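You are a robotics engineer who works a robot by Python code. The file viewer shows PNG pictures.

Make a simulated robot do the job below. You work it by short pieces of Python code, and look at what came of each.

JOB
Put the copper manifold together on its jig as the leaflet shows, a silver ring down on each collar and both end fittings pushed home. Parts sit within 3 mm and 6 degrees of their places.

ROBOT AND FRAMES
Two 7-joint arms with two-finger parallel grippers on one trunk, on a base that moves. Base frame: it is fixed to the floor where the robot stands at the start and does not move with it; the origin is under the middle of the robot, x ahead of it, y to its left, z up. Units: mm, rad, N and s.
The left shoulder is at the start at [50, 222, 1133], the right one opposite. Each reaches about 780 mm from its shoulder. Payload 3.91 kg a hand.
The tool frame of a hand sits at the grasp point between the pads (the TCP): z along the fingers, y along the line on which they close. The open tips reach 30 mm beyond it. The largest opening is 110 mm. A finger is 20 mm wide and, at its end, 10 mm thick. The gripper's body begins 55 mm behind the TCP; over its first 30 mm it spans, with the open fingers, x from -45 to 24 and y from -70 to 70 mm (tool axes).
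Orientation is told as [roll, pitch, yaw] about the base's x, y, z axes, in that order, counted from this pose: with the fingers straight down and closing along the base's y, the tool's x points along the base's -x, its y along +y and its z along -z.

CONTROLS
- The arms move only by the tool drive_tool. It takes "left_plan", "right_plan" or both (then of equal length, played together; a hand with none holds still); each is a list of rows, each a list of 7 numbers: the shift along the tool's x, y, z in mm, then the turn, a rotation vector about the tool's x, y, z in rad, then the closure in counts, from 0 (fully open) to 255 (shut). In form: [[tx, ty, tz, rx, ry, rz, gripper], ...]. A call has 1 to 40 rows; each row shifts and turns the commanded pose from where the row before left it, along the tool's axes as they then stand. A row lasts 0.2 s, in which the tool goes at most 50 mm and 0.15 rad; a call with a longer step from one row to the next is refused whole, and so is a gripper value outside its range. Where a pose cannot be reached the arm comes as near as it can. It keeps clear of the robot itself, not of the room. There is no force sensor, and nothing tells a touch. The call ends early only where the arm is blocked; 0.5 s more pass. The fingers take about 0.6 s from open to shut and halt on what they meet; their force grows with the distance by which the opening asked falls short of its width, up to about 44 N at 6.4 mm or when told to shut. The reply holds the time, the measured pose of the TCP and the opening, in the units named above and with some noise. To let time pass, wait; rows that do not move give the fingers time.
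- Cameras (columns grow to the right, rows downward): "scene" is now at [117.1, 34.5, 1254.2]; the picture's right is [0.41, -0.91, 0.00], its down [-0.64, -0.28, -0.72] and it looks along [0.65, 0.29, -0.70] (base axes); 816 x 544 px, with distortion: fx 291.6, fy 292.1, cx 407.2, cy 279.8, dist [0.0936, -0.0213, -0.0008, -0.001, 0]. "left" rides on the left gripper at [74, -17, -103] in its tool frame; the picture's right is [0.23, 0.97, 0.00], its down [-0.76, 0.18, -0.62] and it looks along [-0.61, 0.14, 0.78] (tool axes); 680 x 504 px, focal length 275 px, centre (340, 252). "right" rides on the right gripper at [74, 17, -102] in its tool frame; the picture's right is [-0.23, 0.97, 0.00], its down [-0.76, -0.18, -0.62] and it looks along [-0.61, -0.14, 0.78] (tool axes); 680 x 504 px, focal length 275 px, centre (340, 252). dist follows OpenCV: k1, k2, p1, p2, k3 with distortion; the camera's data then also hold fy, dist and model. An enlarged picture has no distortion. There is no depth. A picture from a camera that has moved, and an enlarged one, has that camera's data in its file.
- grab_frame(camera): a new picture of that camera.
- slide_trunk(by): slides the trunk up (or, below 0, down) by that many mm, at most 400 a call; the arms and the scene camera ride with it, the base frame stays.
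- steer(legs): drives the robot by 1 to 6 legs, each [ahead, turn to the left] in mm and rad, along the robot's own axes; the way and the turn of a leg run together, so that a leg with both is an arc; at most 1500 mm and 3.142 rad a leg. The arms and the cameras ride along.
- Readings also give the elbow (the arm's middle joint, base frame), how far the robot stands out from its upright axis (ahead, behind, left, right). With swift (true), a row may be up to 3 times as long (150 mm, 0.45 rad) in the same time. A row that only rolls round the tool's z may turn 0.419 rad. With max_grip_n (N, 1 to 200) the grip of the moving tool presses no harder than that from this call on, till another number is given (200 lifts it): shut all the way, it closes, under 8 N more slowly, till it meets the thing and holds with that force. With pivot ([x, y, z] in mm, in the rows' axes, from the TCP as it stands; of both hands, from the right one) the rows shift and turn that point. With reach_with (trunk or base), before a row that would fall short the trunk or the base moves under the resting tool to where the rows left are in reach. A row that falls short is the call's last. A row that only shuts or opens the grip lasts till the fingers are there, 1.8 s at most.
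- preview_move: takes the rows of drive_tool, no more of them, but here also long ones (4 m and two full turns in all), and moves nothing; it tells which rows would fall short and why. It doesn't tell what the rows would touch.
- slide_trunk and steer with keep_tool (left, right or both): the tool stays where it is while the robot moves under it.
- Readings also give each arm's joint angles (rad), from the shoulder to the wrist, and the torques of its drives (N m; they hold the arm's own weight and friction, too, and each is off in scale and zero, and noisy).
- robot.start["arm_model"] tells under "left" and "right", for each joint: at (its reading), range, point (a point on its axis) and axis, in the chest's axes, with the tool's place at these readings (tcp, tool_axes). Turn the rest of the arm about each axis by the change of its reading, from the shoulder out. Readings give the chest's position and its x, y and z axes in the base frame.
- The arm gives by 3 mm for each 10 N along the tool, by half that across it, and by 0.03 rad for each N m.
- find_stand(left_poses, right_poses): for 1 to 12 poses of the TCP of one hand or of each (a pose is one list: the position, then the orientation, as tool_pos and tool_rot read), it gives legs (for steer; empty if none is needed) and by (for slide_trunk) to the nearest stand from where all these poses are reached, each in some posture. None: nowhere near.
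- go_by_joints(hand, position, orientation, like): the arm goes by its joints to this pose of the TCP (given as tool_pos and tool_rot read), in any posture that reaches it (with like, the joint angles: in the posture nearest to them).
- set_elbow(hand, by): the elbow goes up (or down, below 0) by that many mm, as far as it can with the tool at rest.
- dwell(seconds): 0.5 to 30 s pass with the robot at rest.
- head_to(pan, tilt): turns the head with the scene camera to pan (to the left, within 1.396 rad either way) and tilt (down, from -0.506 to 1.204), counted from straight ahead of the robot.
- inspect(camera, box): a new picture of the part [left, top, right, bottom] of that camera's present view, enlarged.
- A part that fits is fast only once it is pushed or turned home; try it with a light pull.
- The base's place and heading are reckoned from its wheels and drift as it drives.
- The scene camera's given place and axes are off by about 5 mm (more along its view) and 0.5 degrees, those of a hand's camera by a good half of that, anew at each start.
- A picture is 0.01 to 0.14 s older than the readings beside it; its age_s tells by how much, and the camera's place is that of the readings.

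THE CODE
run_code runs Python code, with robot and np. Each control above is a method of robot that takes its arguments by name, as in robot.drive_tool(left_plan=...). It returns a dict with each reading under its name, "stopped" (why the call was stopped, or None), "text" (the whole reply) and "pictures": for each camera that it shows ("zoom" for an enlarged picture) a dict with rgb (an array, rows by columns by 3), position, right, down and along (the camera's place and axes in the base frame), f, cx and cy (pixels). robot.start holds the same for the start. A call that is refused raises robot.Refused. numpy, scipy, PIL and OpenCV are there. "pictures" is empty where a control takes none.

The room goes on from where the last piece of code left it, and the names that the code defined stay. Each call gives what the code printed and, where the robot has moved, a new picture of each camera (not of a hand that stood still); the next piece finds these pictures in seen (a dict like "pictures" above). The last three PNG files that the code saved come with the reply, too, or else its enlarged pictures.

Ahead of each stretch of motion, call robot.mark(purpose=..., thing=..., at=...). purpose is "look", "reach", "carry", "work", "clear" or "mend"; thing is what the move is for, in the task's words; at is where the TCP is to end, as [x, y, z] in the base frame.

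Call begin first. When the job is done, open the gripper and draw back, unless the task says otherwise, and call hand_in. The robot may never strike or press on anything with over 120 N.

Request:
begin()

```text
The code runs in /workdir/runs/start0.
clock: 0.0
left_tool_pos: [300.6, 410.1, 1109.1]
left_tool_rot: [0.002, -0.001, 0.002]
left_gripper_width: 110.1
left_joint angles: [0.353, 1.99, -0.047, 1.986, 2.065, -1.695, 0.363]
left_joint torques: [3.95, 9.14, 4.53, -3.07, 0.02, -0.03, -0.01]
left_elbow: [27.0, 493.3, 1253.3]
right_tool_pos: [340.0, 29.5, 1172.7]
right_tool_rot: [-0.001, 0.0, 0.0]
right_gripper_width: 110.0
right_joint angles: [1.963, 0.11, -1.232, 1.539, -1.164, 1.937, -1.567]
right_joint torques: [11.0, 1.61, 4.55, -1.83, 0.07, 0.07, -0.05]
right_elbow: [323.1, -236.5, 1250.8]
trunk travel left (down, up): [-375.0, 107.0]
robot x, y, heading: [0.3, 1.3, 0.002]
stands out: [395.0, 293.0, 564.0, 297.0]
chest position: [0.3, 0.3, 1132.7]
chest axes: [[1.0, 0.0, 0.0], [0.0, 1.0, 0.0], [0.0, 0.0, 1.0]]
head pan, tilt: [0.421, 0.771]
at 0 s; pictures: scene, right, left
```

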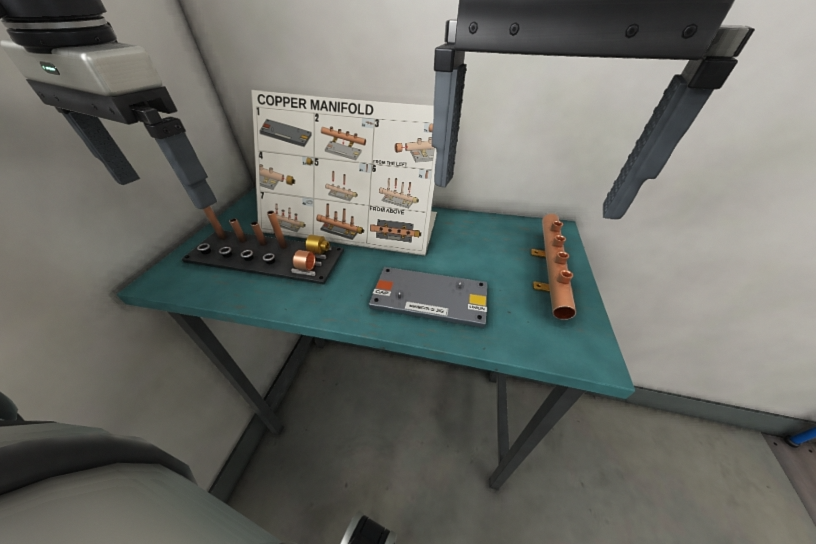

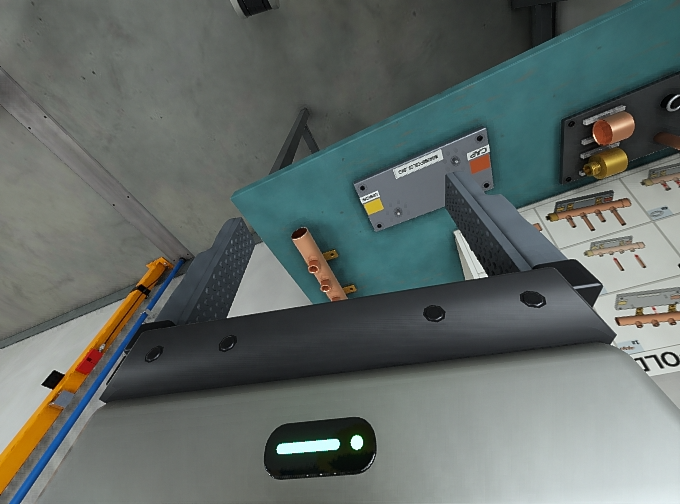

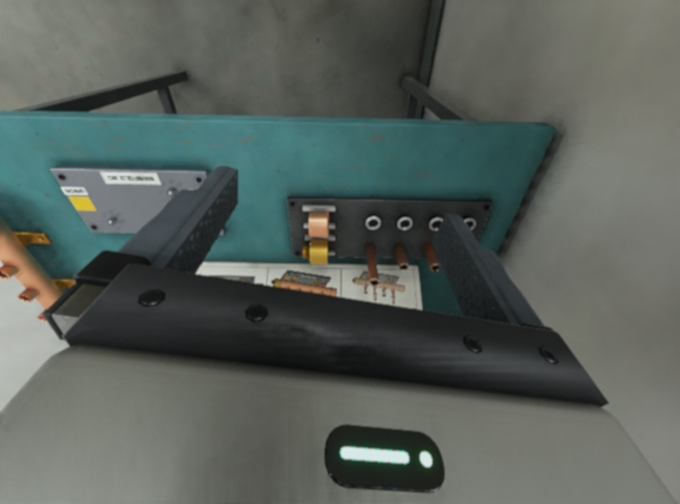

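```python
from PIL import Image
print(robot.start.keys())
print(robot.start["arm_model"])
r=robot.inspect(camera="scene",box=[245,85,445,260])
z=r["pictures"]["zoom"]; print(z["rgb"].shape, {k:v for k,v in z.items() if k!='rgb'})
Image.fromarray(z["rgb"]).save("leaf.png")
print(r["text"])
```

```text
dict_keys(['stopped', 'text', 'clock', 'left_tool_pos', 'left_tool_rot', 'left_gripper_width', 'left_joint angles', 'left_joint torques', 'left_elbow', 'right_tool_pos', 'right_tool_rot', 'right_gripper_width', 'right_joint angles', 'right_joint torques', 'right_elbow', 'trunk travel left (down, up)', 'robot x, y, heading', 'stands out', 'chest position', 'chest axes', 'head pan, tilt', 'pictures', 'arm_model'])
{'left': {'at': [0.35343, 1.98968, -0.04782, 1.98636, 2.06525, -1.69471, 0.36303], 'range': [[-1.15192, 2.96706], [-0.40143, 2.56563], [-2.56563, 2.56563], [0.03491, 2.51327], [-2.86234, 2.86234], [-2.00713, 2.00713], [-3.00197, 3.00197]], 'point': [[50.0, 157.8, 0.0], [50.0, 222.2, 0.0], [37.4, 303.8, 34.1], [27.1, 494.5, 119.7], [117.8, 479.0, 140.6], [299.5, 410.3, 165.0], [299.6, 410.3, 110.0]], 'axis': [[0.0, -1.0, 0.0], [0.9382, 0.0, 0.3461], [0.1408, -0.9135, -0.3817], [0.271, 0.4063, -0.8726], [-0.928, 0.3511, -0.1247], [-0.3536, -0.9354, -0.0016], [-0.0016, -0.0011, 1.0]], 'slides': [False, False, False, False, False, False, False], 'tcp': [299.8, 410.5, -25.0], 'tool_axes': [[-1.0, -0.0015, -0.0016], [-0.0015, 1.0, 0.0011], [0.0016, 0.0011, -1.0]]}, 'right': {'at': [1.96419, 0.10978, -1.23203, 1.53938, -1.16344, 1.93732, -1.56748], 'range': [[-1.15192, 2.96706], [-0.40143, 2.56563], [-2.56563, 2.56563], [0.03491, 2.51327], [-2.86234, 2.86234], [-2.00713, 2.00713], [-3.00197, 3.00197]], 'point': [[50.0, -157.8, 0.0], [50.0, -222.2, 0.0], [132.0, -232.0, 34.0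], [322.6, -236.1, 120.3], [340.7, -152.8, 160.7], [340.1, 30.0, 230.9], [340.1, 30.0, 175.9]], 'axis': [[0.0, -1.0, 0.0], [0.3833, 0.0, -0.9236], [0.9181, -0.1096, 0.3809], [-0.3951, -0.3304, 0.8572], [-0.003, 0.9335, 0.3584], [-1.0, -0.0033, 0.0001], [-0.0001, 0.0, -1.0]], 'slides': [False, False, False, False, False, False, False], 'tcp': [340.1, 30.0, 40.9], 'tool_axes': [[-1.0, 0.0, 0.0001], [0.0, 1.0, 0.0], [-0.0001, 0.0, -1.0]]}}
(542, 816, 3) {'position': array([ 117.1,   34.5, 1254.2]), 'right': array([ 0.4084, -0.9128,  0.    ]), 'down': array([-0.6367, -0.2849, -0.7165]), 'along': array([ 0.654 ,  0.2926, -0.6976]), 'f': 939.4, 'cx': 601.4, 'cy': 603.6, 'age_s': 0.025}
3.22 times; it has an f, cx and cy of its own
at 0 s; pictures: leaf.png
```

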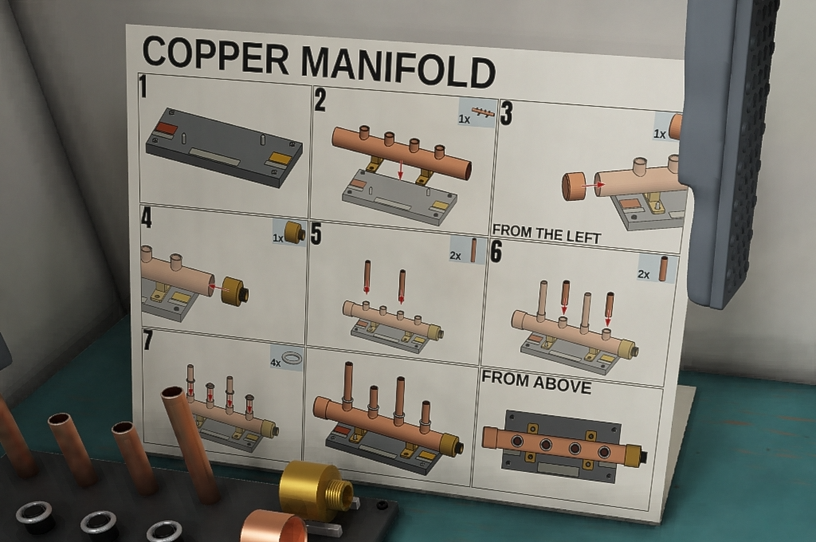

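```python
def zoom(cam,box,name=None,scale=1):
    r=robot.inspect(camera=cam,box=[int(b) for b in box])
    z=r["pictures"]["zoom"]
    if name:
        im=Image.fromarray(z["rgb"])
        if scale!=1: im=im.resize((int(im.width*scale),int(im.height*scale)),Image.LANCZOS)
        im.save(name)
    return z
a=zoom("scene",[305,110,440,200],"l1.png",1.5)
a=zoom("scene",[250,150,380,250],"l2.png",1.5)
a=zoom("scene",[310,170,440,258],"l3.png",1.5)
```

```text
at 0 s; pictures: l1.png, l2.png, l3.png
```

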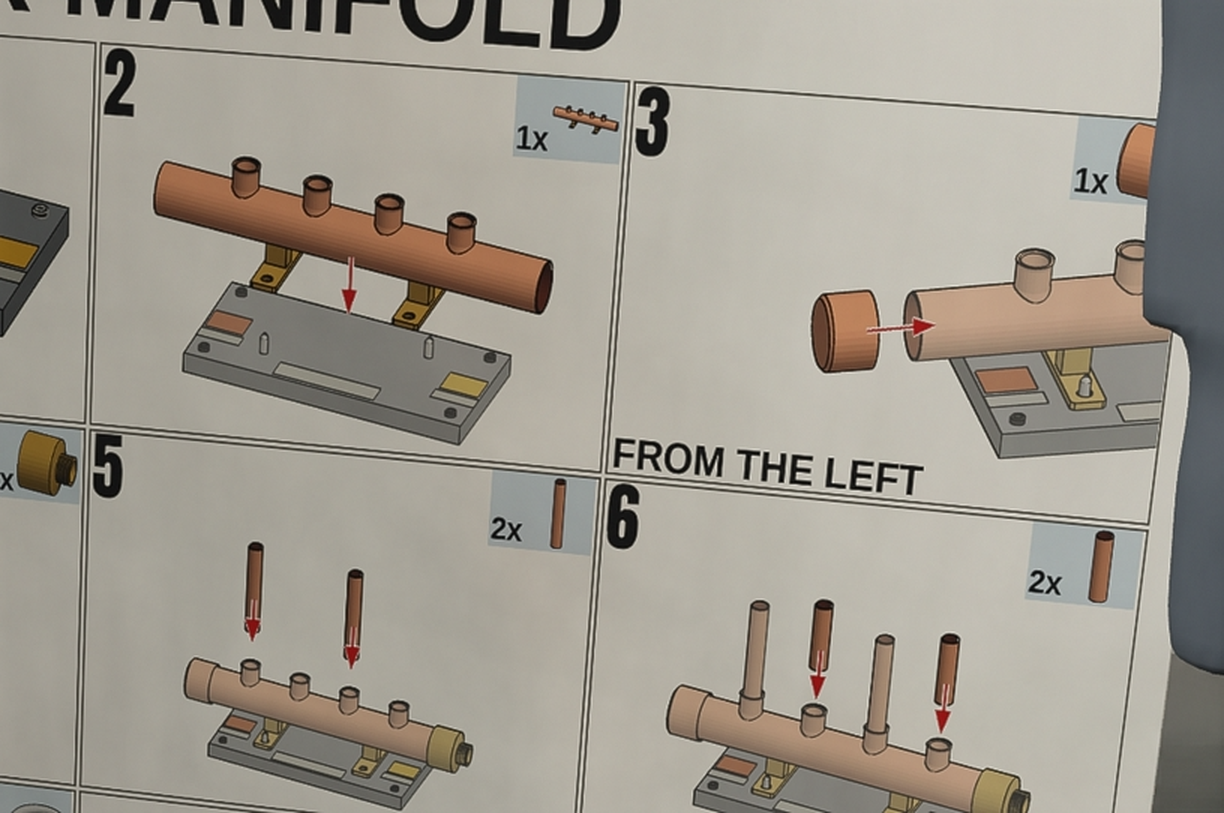

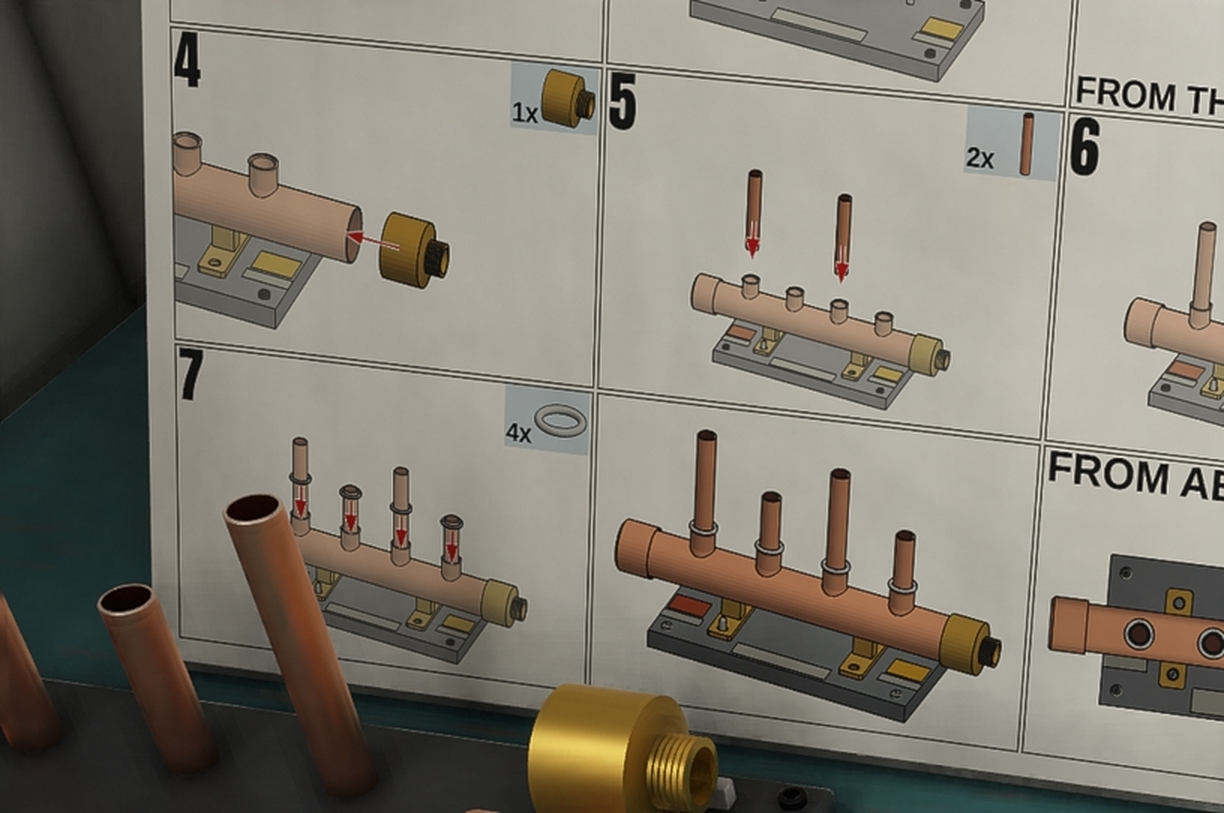

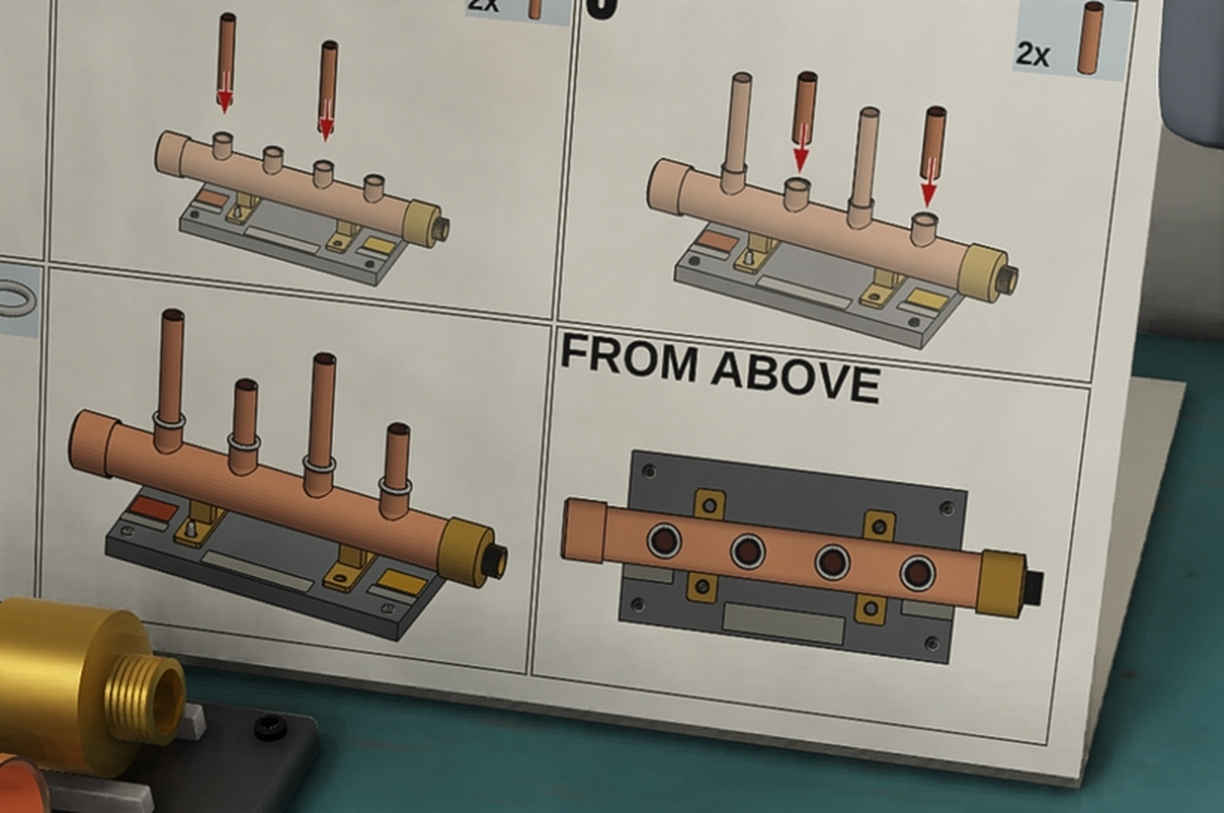

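```python
S0={}
S0['tray']=zoom("scene",[175,190,355,300],"t1.png",1.5)
S0['jig']=zoom("scene",[362,250,498,340],"t2.png",1.5)
S0['pipe']=zoom("scene",[480,205,620,330],"t3.png",1.5)
```

```text
at 0 s; pictures: t1.png, t2.png, t3.png
```

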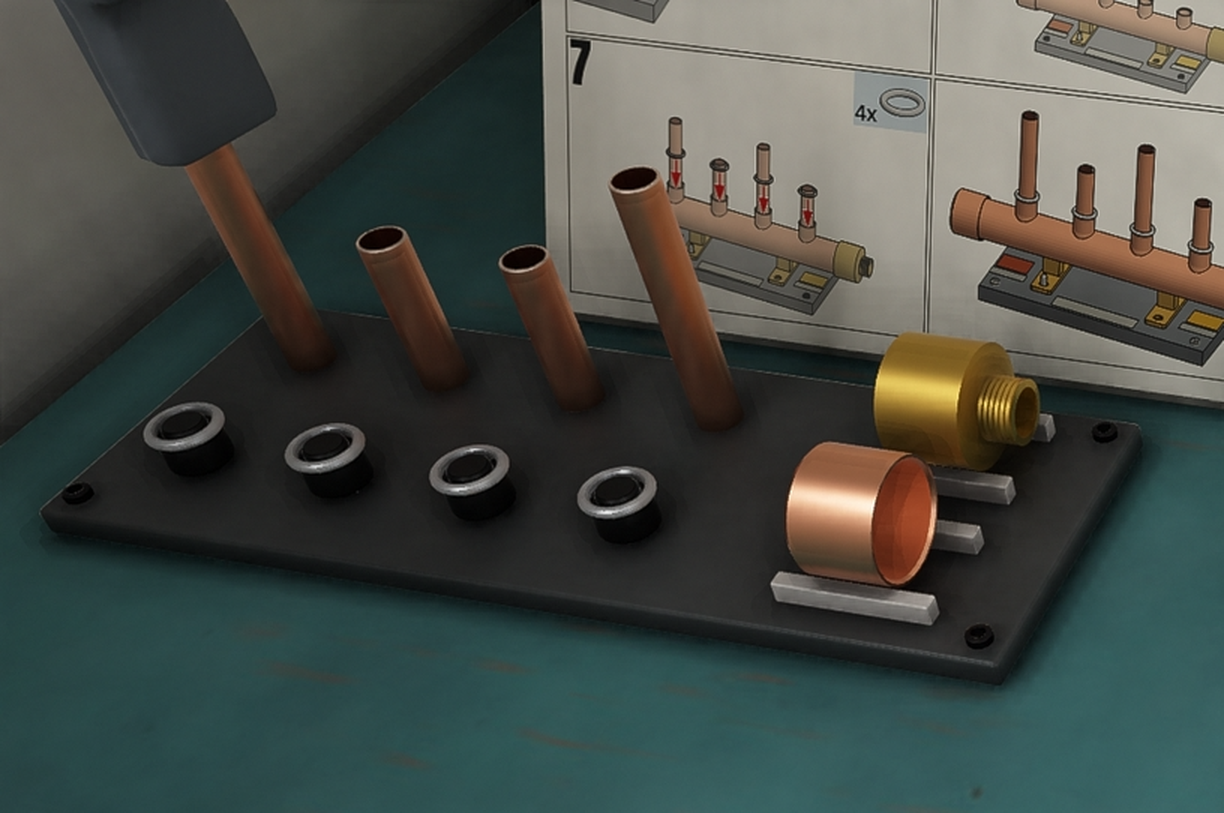

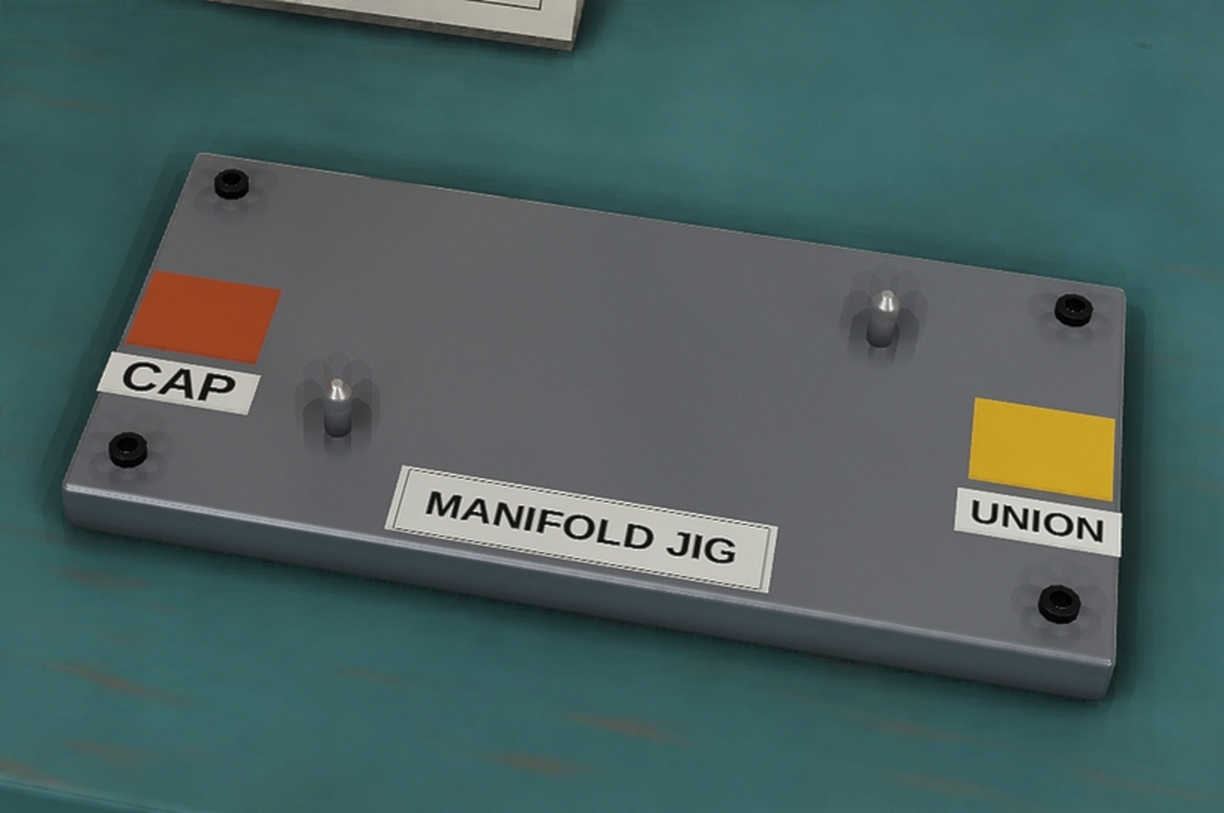

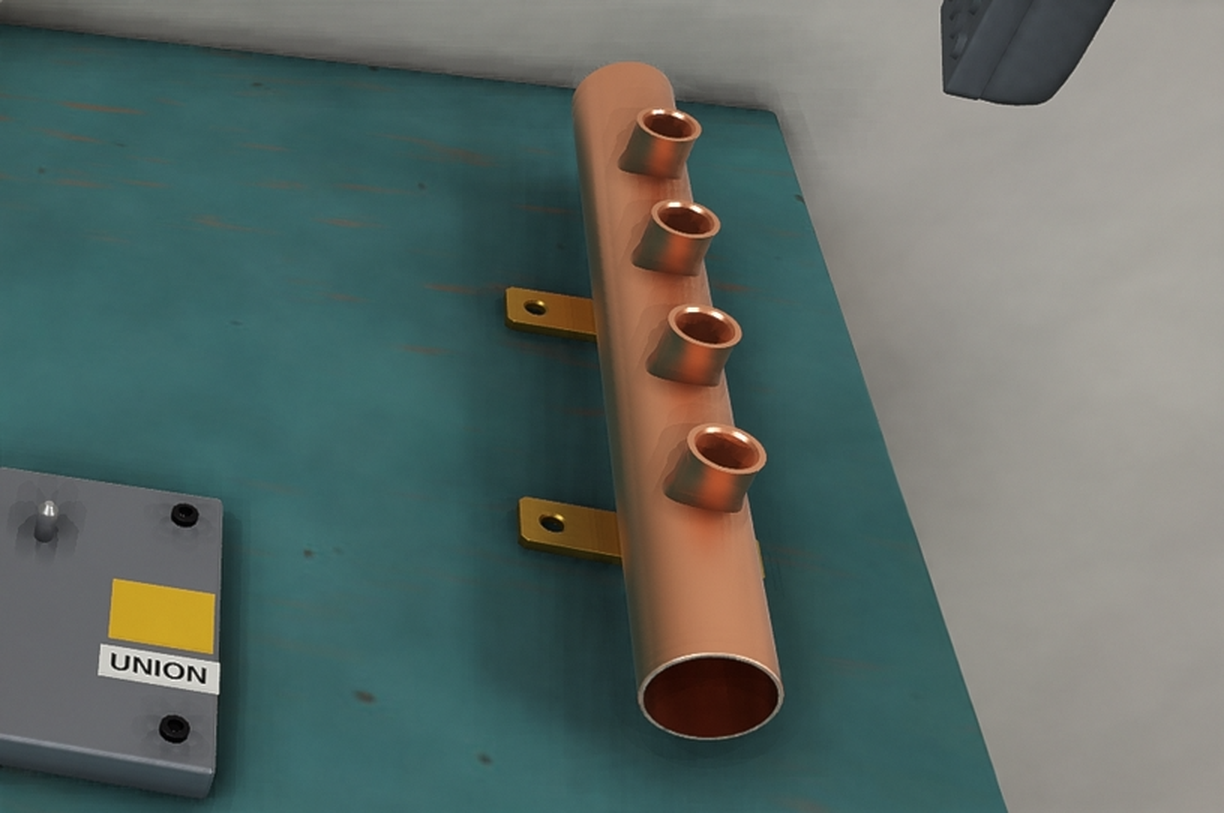

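```python
R0={};L0={}
R0['jig']=zoom("right",[345,110,505,240],"t1.png",1.5)
R0['pipe']=zoom("right",[270,215,390,305],"t2.png",1.5)
R0['tray']=zoom("right",[550,80,680,190],"t3.png",1.5)
for k,v in R0.items(): print(k,v['rgb'].shape,{a:b for a,b in v.items() if a!='rgb'})
```

```text
jig (504, 680, 3) {'position': array([ 265.5,   49. , 1276.4]), 'right': array([0.2272, 0.9738, 0.0018]), 'down': array([ 0.7615, -0.1788,  0.623 ]), 'along': array([ 0.607 , -0.1402, -0.7822]), 'f': 1067.6, 'cx': 10.5, 'cy': 550.5, 'age_s': 0.051}
pipe (504, 680, 3) {'position': array([ 265.5,   49. , 1276.4]), 'right': array([0.2272, 0.9738, 0.0018]), 'down': array([ 0.7615, -0.1788,  0.623 ]), 'along': array([ 0.607 , -0.1402, -0.7822]), 'f': 1542.1, 'cx': 396.0, 'cy': 207.2, 'age_s': 0.051}
tray (504, 680, 3) {'position': array([ 265.5,   49. , 1276.4]), 'right': array([0.2272, 0.9738, 0.0018]), 'down': array([ 0.7615, -0.1788,  0.623 ]), 'along': array([ 0.607 , -0.1402, -0.7822]), 'f': 1261.7, 'cx': -877.8, 'cy': 788.1, 'age_s': 0.051}
at 0 s; pictures: t1.png, t2.png, t3.png
```

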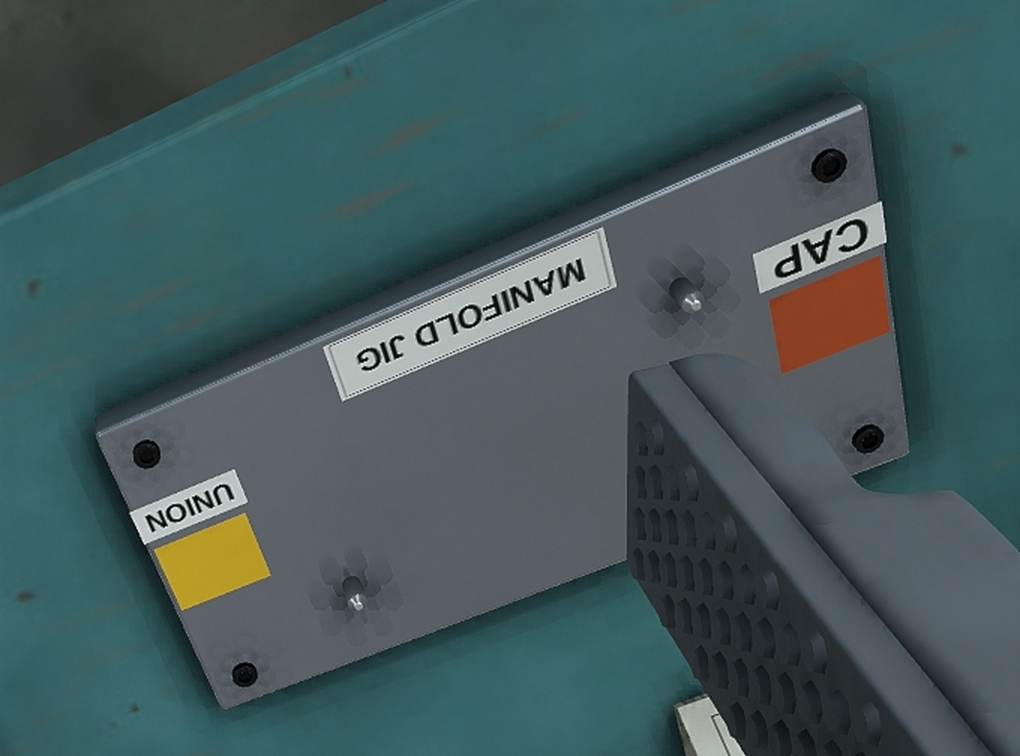

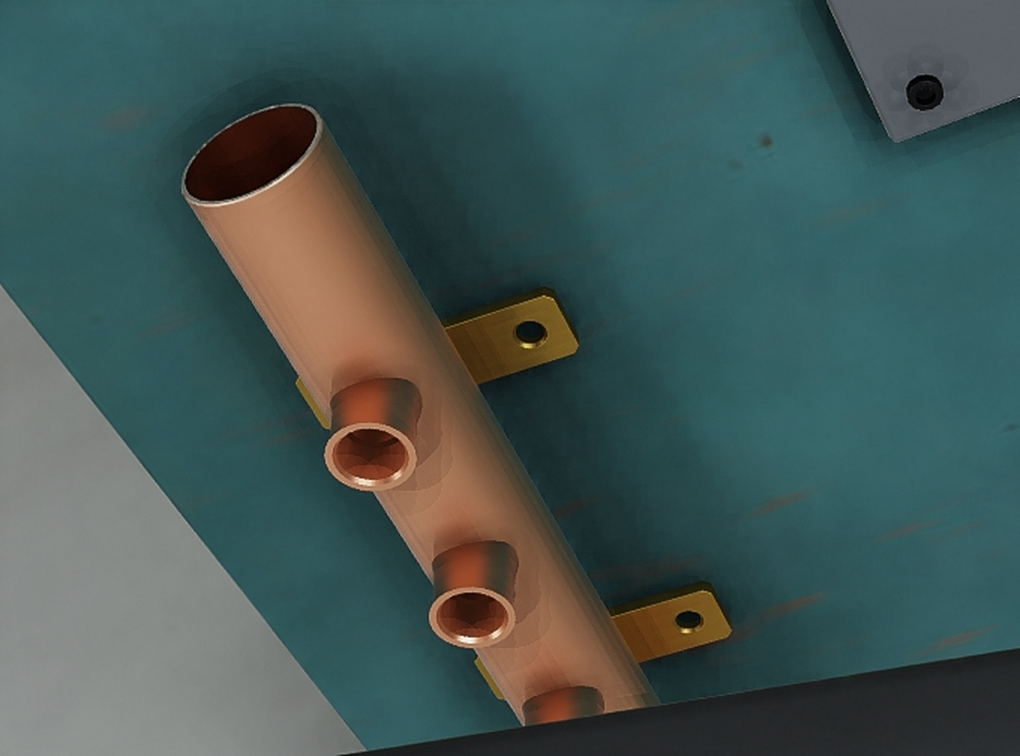

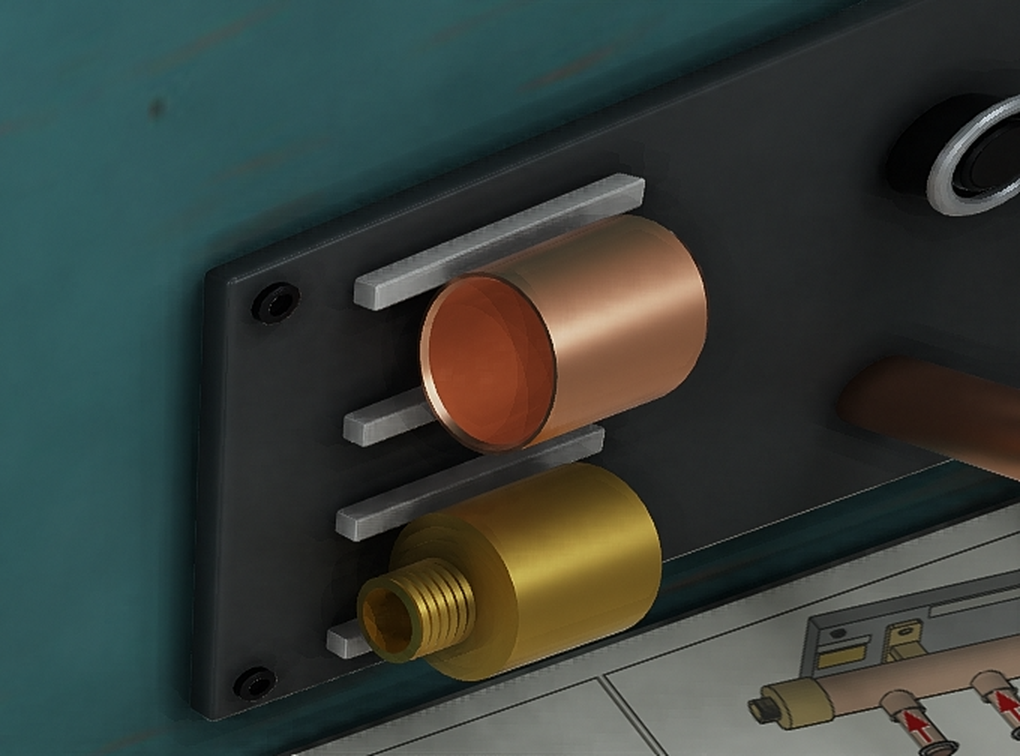

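```python
L0['jig']=zoom("left",[40,140,230,260],"t1.png",1.5)
L0['tray']=zoom("left",[280,170,500,300],"t2.png",1.5)
L0['pipe']=zoom("left",[0,210,120,330],"t3.png",1.5)
for k,v in L0.items(): print(k,v['rgb'].shape,{a:b for a,b in v.items() if a!='rgb'})
for k,v in S0.items(): print(k,v['rgb'].shape,{a:b for a,b in v.items() if a!='rgb'})
```

```text
jig (504, 680, 3) {'position': array([ 226.4,  394. , 1210.7]), 'right': array([-2.295e-01,  9.733e-01,  6.000e-04]), 'down': array([0.76  , 0.1789, 0.6248]), 'along': array([ 0.608 ,  0.1438, -0.7808]), 'f': 985.5, 'cx': 1073.7, 'cy': 438.1, 'age_s': 0.038}
tray (504, 680, 3) {'position': array([ 226.4,  394. , 1210.7]), 'right': array([-2.295e-01,  9.733e-01,  6.000e-04]), 'down': array([0.76  , 0.1789, 0.6248]), 'along': array([ 0.608 ,  0.1438, -0.7808]), 'f': 851.1, 'cx': 185.5, 'cy': 304.5, 'age_s': 0.038}
pipe (504, 680, 3) {'position': array([ 226.4,  394. , 1210.7]), 'right': array([-2.295e-01,  9.733e-01,  6.000e-04]), 'down': array([0.76  , 0.1789, 0.6248]), 'along': array([ 0.608 ,  0.1438, -0.7808]), 'f': 1156.5, 'cx': 1428.0, 'cy': 176.4, 'age_s': 0.038}
tray (542, 816, 3) {'position': array([ 117.1,   34.5, 1254.2]), 'right': array([ 0.4084, -0.9128,  0.    ]), 'down': array([-0.6367, -0.2849, -0.7165]), 'along': array([ 0.654 ,  0.2926, -0.6976]), 'f': 1401.7, 'cx': 1063.5, 'cy': 435.2, 'age_s': 0.025}
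jig (542, 816, 3) {'position': array([ 117.1,   34.5, 1254.2]), 'right': array([ 0.4084, -0.9128,  0.    ]), 'down': array([-0.6367, -0.2849, -0.7165]), 'along': array([ 0.654 ,  0.2926, -0.6976]), 'f': 1760.8, 'cx': 272.0, 'cy': 179.7, 'age_s': 0.025}
pipe (542, 816, 3) {'position': array([ 117.1,   34.5, 1254.2]), 'right': array([ 0.4084, -0.9128,  0.    ]), 'down': array([-0.6367, -0.2849, -0.7165]), 'along': array([ 0.654 ,  0.2926, -0.6976]), 'f': 1279.2, 'cx': -199.2, 'cy': 323.7, 'age_s': 0.025}
at 0 s; pictures: t1.png, t2.png, t3.png
```

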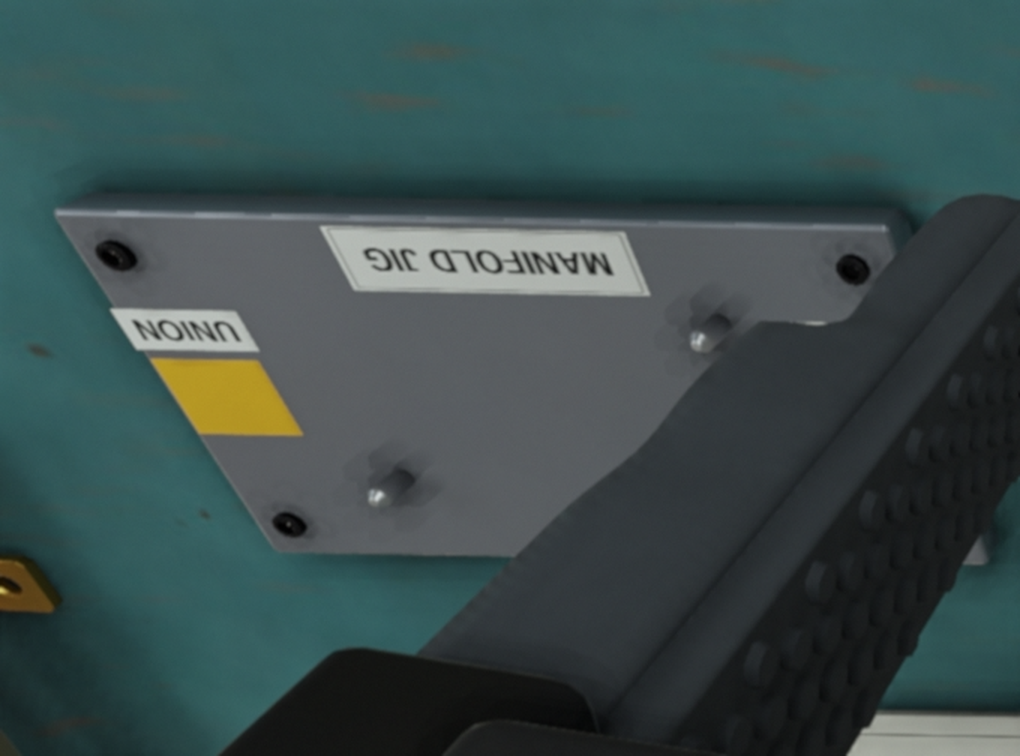

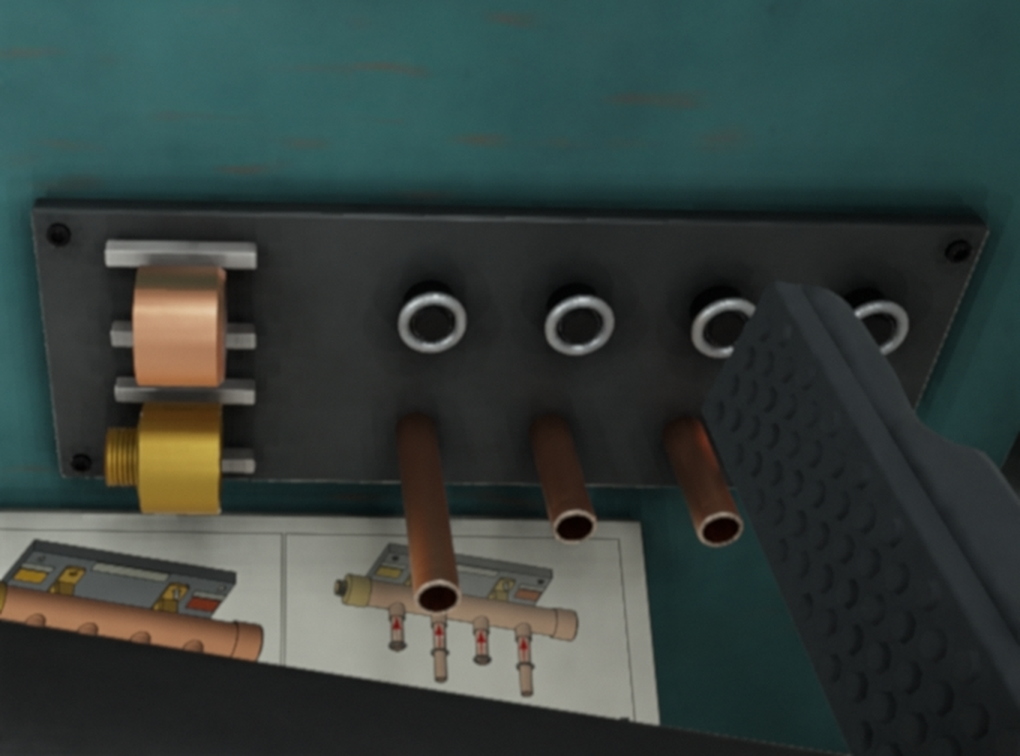

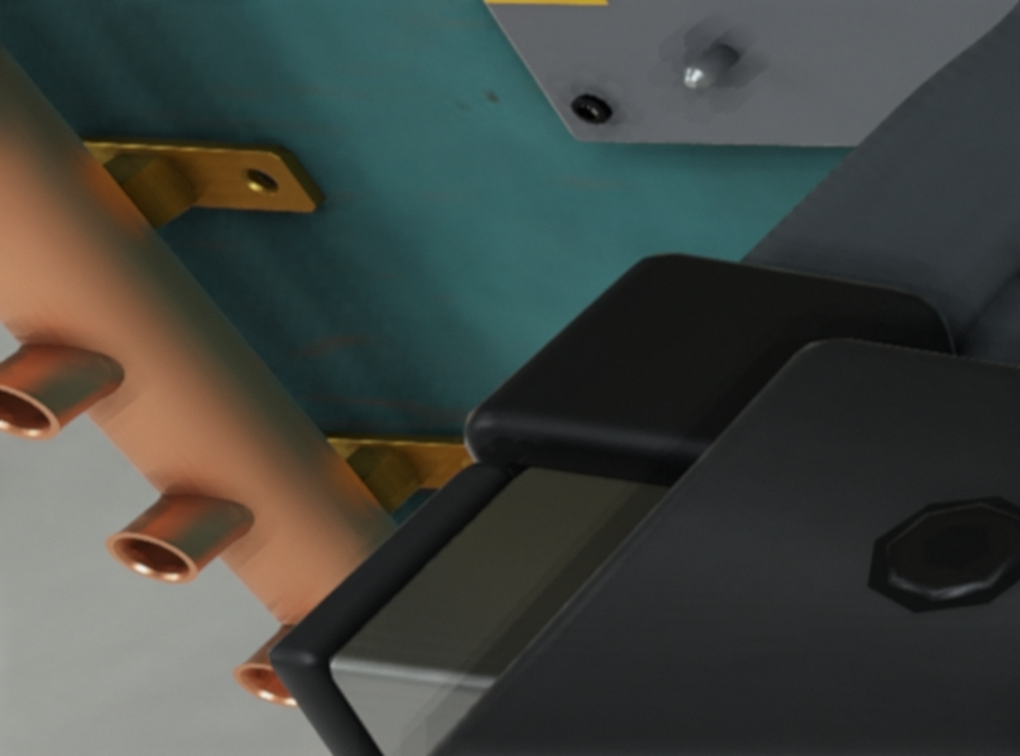

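```python
import cv2
from scipy.spatial.transform import Rotation as Rot
from scipy.optimize import least_squares
np.set_printoptions(precision=2,suppress=True,linewidth=160)
def ray(z,u,v,s=1.0):
    u/=s; v/=s
    d=np.array(z['along'])+np.array(z['right'])*(u-z['cx'])/z['f']+np.array(z['down'])*(v-z['cy'])/z['f']
    return np.array(z['position'],float), d/np.linalg.norm(d)
def proj(z,P,s=1.0):
    P=np.atleast_2d(P)-np.array(z['position'])
    w=P@np.array(z['along'])
    return np.stack([z['cx']+z['f']*(P@np.array(z['right']))/w, z['cy']+z['f']*(P@np.array(z['down']))/w],1)*s
def tri(rays):
    A=np.zeros((3,3));b=np.zeros(3)
    for o,d in rays:
        M=np.eye(3)-np.outer(d,d);A+=M;b+=M@o
    P=np.linalg.solve(A,b)
    return P,[round(float(np.linalg.norm(np.cross(P-o,d))),2) for o,d in rays]
def onz(z,u,v,h,s=1.0):
    o,d=ray(z,u,v,s); return o+d*(h-o[2])/d[2]
obs={
'jb_nl':[(S0['jig'],127,446),(R0['jig'],829,166),(L0['jig'],852,270)],
'jb_nr':[(S0['jig'],1059,600),(R0['jig'],146,455),(L0['jig'],115,256)],
'jb_fr':[(S0['jig'],1073,307),(R0['jig'],245,675),(L0['jig'],288,525)],
'jb_fl':[(S0['jig'],231,181),(R0['jig'],868,439)],
'pinL':[(S0['jig'],338,382),(R0['jig'],696,305),(L0['jig'],699,343)],
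'pinR':[(S0['jig'],887,293),(R0['jig'],357,605),(L0['jig'],376,499)],
'yel_nl':[(S0['jig'],968,478),(R0['jig'],247,513),(L0['jig'],260,360)],
'yel_fl':[(S0['jig'],976,398),(R0['jig'],271,575),(L0['jig'],303,436)],
'lab1':[(S0['jig'],402,465),(R0['jig'],617,286),(L0['jig'],650,296)],
'lab2':[(S0['jig'],778,526),(R0['jig'],343,401),(L0['jig'],354,291)],
'hole_n':[(S0['pipe'],552,522),(R0['pipe'],530,333),(L0['pipe'],261,181)],
'hole_f':[(S0['pipe'],535,307),(R0['pipe'],689,621)],
'col1':[(S0['pipe'],727,449),(R0['pipe'],370,457),(L0['pipe'],15,414)],
'col2':[(S0['pipe'],705,327),(R0['pipe'],472,617),(L0['pipe'],152,557)],
'end_n':[(S0['pipe'],711,696),(R0['pipe'],252,155)],
'tb_nr':[(S0['tray'],979,633),(R0['tray'],277,302),(L0['tray'],58,235)],
'tb_fr':[(S0['tray'],1105,429),(R0['tray'],256,684),(L0['tray'],81,463)],
'tb_nl':[(S0['tray'],77,491),(L0['tray'],958,251)],
'ring1':[(S0['tray'],617,491),(L0['tray'],432,323)],
'ring2':[(S0['tray'],469,469),(L0['tray'],579,325)],
'ring3':[(S0['tray'],325,447),(L0['tray'],727,328)],
'tube1':[(S0['tray'],636,180),(L0['tray'],437,597)],
'tube2':[(S0['tray'],524,258),(L0['tray'],574,526)],
'tube3':[(S0['tray'],381,240),(L0['tray'],720,529)],
'capmouth':[(S0['tray'],905,519),(R0['tray'],488,362)],
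'uniontip':[(S0['tray'],1023,412),(R0['tray'],387,620)],
}
PT={}
for k,o in obs.items():
    P,e=tri([ray(z,u,v,1.5) for z,u,v in o]); PT[k]=P
    print(k,P,e)
```

```text
jb_nl [435.6  235.42 837.6 ] [6.1, 6.0, 1.17]
jb_nr [475.66  45.48 838.12] [6.11, 6.12, 0.79]
jb_fr [559.16  63.11 837.86] [6.2, 6.15, 0.67]
jb_fl [527.64 258.47 827.02] [5.92, 5.92]
pinL [460.97 198.3  848.69] [5.78, 5.8, 1.48]
pinR [534.29 100.12 848.83] [6.2, 6.25, 1.1]
yel_nl [502.    71.42 836.09] [5.85, 5.79, 0.9]
yel_fl [525.27  75.9  836.2 ] [6.04, 5.83, 0.49]
lab1 [456.25 181.02 836.29] [6.04, 5.83, 0.85]
lab2 [472.64 103.52 836.65] [5.93, 5.74, 0.66]
hole_n [615.83 -42.61 825.78] [6.33, 6.39, 0.28]
hole_f [726.85 -24.7  824.93] [6.58, 6.58]
col1 [638.36 -80.09 864.19] [11.07, 19.5, 27.17]
col2 [695.75 -70.38 864.54] [10.59, 17.92, 24.77]
end_n [529.48 -83.64 856.41] [5.74, 5.74]
tb_nr [447.16 371.09 832.49] [5.95, 5.78, 1.44]
tb_fr [543.52 391.9  831.46] [6.14, 5.79, 1.4]
tb_nl [378.49 658.68 842.34] [0.21, 0.21]
ring1 [437.96 496.51 852.73] [0.24, 0.24]
ring2 [427.47 544.1  853.  ] [0.17, 0.17]
ring3 [417.7  592.63 852.57] [0.02, 0.02]
tube1 [491.22 507.74 925.93] [0.23, 0.23]
tube2 [480.26 555.42 892.62] [0.02, 0.02]
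tube3 [470.29 603.58 892.36] [0.23, 0.23]
capmouth [469.35 412.74 842.94] [5.13, 5.13]
uniontip [531.64 414.63 838.13] [5.84, 5.84]
at 0 s; pictures: none, as the robot has not moved
```

```python
np.set_printoptions(precision=4,suppress=True,linewidth=160)
for i in range(3):
    r=robot.grab_frame(camera="right")
    print({k:v for k,v in r.items() if k!='pictures'})
    print({k:v for k,v in r['pictures']['right'].items() if k!='rgb'})
r=robot.grab_frame(camera="scene")
print({k:v for k,v in r['pictures']['scene'].items() if k!='rgb'})
for c in ['scene','left','right']:
    print({k:v for k,v in robot.start['pictures'][c].items() if k!='rgb'})
r=robot.preview_move(right_plan=[[0,0,10,0,0,0,0]])
print(r)
print([m for m in dir(robot) if not m.startswith('_')])
```

```text
{'stopped': None, 'text': 'taken', 'taken': ''}
{'position': array([ 265.5,   49. , 1276.4]), 'right': array([0.2272, 0.9738, 0.0018]), 'down': array([ 0.7615, -0.1788,  0.623 ]), 'along': array([ 0.607 , -0.1402, -0.7822]), 'f': 275.4, 'cx': 340.0, 'cy': 252.0, 'age_s': 0.051}
{'stopped': None, 'text': 'taken', 'taken': ''}
{'position': array([ 265.5,   49. , 1276.4]), 'right': array([0.2272, 0.9738, 0.0018]), 'down': array([ 0.7615, -0.1788,  0.623 ]), 'along': array([ 0.607 , -0.1402, -0.7822]), 'f': 275.4, 'cx': 340.0, 'cy': 252.0, 'age_s': 0.051}
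{'stopped': None, 'text': 'taken', 'taken': ''}
{'position': array([ 265.5,   49. , 1276.4]), 'right': array([0.2272, 0.9738, 0.0018]), 'down': array([ 0.7615, -0.1788,  0.623 ]), 'along': array([ 0.607 , -0.1402, -0.7822]), 'f': 275.4, 'cx': 340.0, 'cy': 252.0, 'age_s': 0.051}
{'position': array([ 117.1,   34.5, 1254.2]), 'right': array([ 0.4084, -0.9128,  0.    ]), 'down': array([-0.6367, -0.2849, -0.7165]), 'along': array([ 0.654 ,  0.2926, -0.6976]), 'f': 291.6, 'cx': 407.2, 'cy': 279.8, 'fy': 292.1, 'dist': array([ 0.0936, -0.0213, -0.0008, -0.001 ,  0.    ]), 'model': 'radial', 'age_s': 0.025}
{'position': array([ 117.1,   34.5, 1254.2]), 'right': array([ 0.4084, -0.9128,  0.    ]), 'down': array([-0.6367, -0.2849, -0.7165]), 'along': array([ 0.654 ,  0.2926, -0.6976]), 'f': 291.6, 'cx': 407.2, 'cy': 279.8, 'fy': 292.1, 'dist': array([ 0.0936, -0.0213, -0.0008, -0.001 ,  0.    ]), 'model': 'radial', 'age_s': 0.025}
{'position': array([ 226.4,  394. , 1210.7]), 'right': array([-0.2295,  0.9733,  0.0006]), 'down': array([0.76  , 0.1789, 0.6248]), 'along': array([ 0.608 ,  0.1438, -0.7808]), 'f': 275.4, 'cx': 340.0, 'cy': 252.0, 'age_s': 0.038}
{'position': array([ 265.5,   49. , 1276.4]), 'right': array([0.2272, 0.9738, 0.0018]), 'down': array([ 0.7615, -0.1788,  0.623 ]), 'along': array([ 0.607 , -0.1402, -0.7822]), 'f': 275.4, 'cx': 340.0, 'cy': 252.0, 'age_s': 0.051}
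{'stopped': None, 'text': 'every row is in reach', 'every row is in reach': '', 'pictures': {}}
['Refused', 'start']
at 0 s; pictures: scene
```

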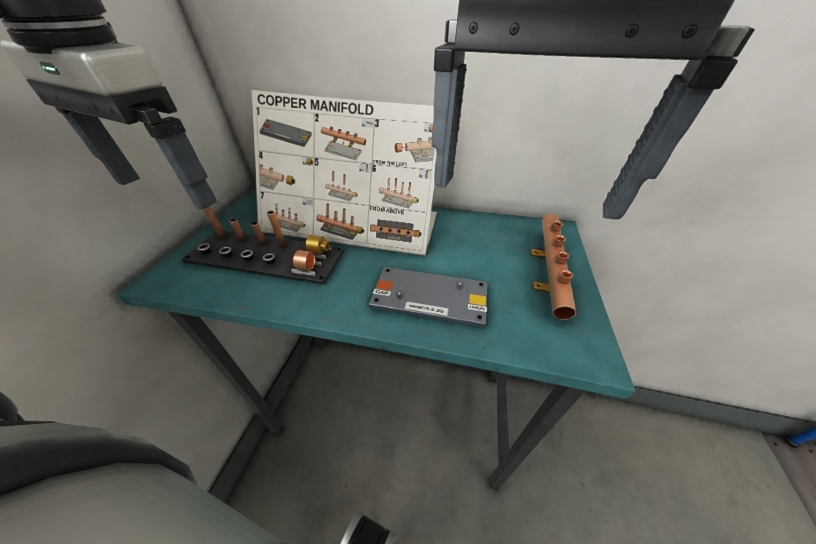

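```python
np.set_printoptions(precision=1,suppress=True,linewidth=160)
def undist_ray(p,u,v):
    K=np.array([[p['f'],0,p['cx']],[0,p.get('fy',p['f']),p['cy']],[0,0,1]])
    if 'dist' in p:
        x=cv2.undistortPoints(np.array([[[u,v]]],float),K,np.array(p['dist']))[0,0]
    else: x=np.array([(u-p['cx'])/p['f'],(v-p['cy'])/p['f']])
    d=p['along']+p['right']*x[0]+p['down']*x[1]
    return np.array(p['position'],float),d/np.linalg.norm(d)
def onz2(p,u,v,h):
    o,d=undist_ray(p,u,v); return o+d*(h-o[2])/d[2]
th=0.208
F=np.array([np.cos(th),np.sin(th),0]);Lf=np.array([-np.sin(th),np.cos(th),0])
def tf(P): return np.array([P@F,P@Lf,P[2]])
sc=robot.start['pictures']['scene']; lc=robot.start['pictures']['left']; rc=robot.start['pictures']['right']
for n,(u,v) in dict(nl=(116,292),nr=(634,388),fr=(574,220),leafR=(425,256),leafback=(437,212)).items():
    print(n,tf(onz2(sc,u,v,822)))
print('left cam corner',tf(onz2(lc,555,126,822)), tf(onz2(rc,232,197,822)))
for k,P in PT.items(): print(k,tf(P))
zl=zoom("scene",[245,85,445,260])
print('leaf bottom right',tf(onz(zl,660,523,822)),'left',tf(onz(zl,133,455,822)))
# leaflet common points scene/left
for a,b in [((170,392,1),None)]: pass
zl2=zoom("left",[190,250,430,330],"t1.png",1.5)
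zl3=zoom("right",[500,150,680,380],"t2.png",1.5)
zs=zoom("scene",[200,330,560,544],"t3.png",1.0)
```

```text
nl [405. 640. 822.]
nr [ 401.8 -274.4  822. ]
fr [ 863.6 -273.   822. ]
leafR [641.4  79.6 822. ]
leafback [835.4  79.3 822. ]
left cam corner [393.7 625.8 822. ] [ 398.9 -283.   822. ]
jb_nl [474.8 140.4 837.6]
jb_nr [474.8 -53.7 838.1]
jb_fr [560.1 -53.7 837.9]
jb_fl [569.6 143.9 827. ]
pinL [492.   98.8 848.7]
pinR [543.5 -12.4 848.8]
yel_nl [505.9 -33.8 836.1]
yel_fl [529.6 -34.2 836.2]
lab1 [483.8  82.9 836.3]
lab2 [483.8   3.7 836.6]
hole_n [ 593.8 -168.9  825.8]
hole_f [ 706.1 -174.3  824.9]
col1 [ 608.1 -210.2  864.2]
col2 [ 666.2 -212.5  864.5]
end_n [ 500.8 -191.2  856.4]
tb_nr [514.2 270.8 832.5]
tb_fr [612.7 271.2 831.5]
tb_nl [506.4 566.3 842.3]
ring1 [531.  395.4 852.7]
ring2 [530.6 444.1 853. ]
ring3 [531.1 493.6 852.6]
tube1 [585.5 395.4 925.9]
tube2 [584.6 444.3 892.6]
tube3 [584.8 493.5 892.4]
capmouth [544.5 306.9 842.9]
uniontip [605.8 295.9 838.1]
leaf bottom right [646.2  79.5 822. ] left [641.7 499.2 822. ]
at 0 s; pictures: t1.png, t2.png, t3.png
```

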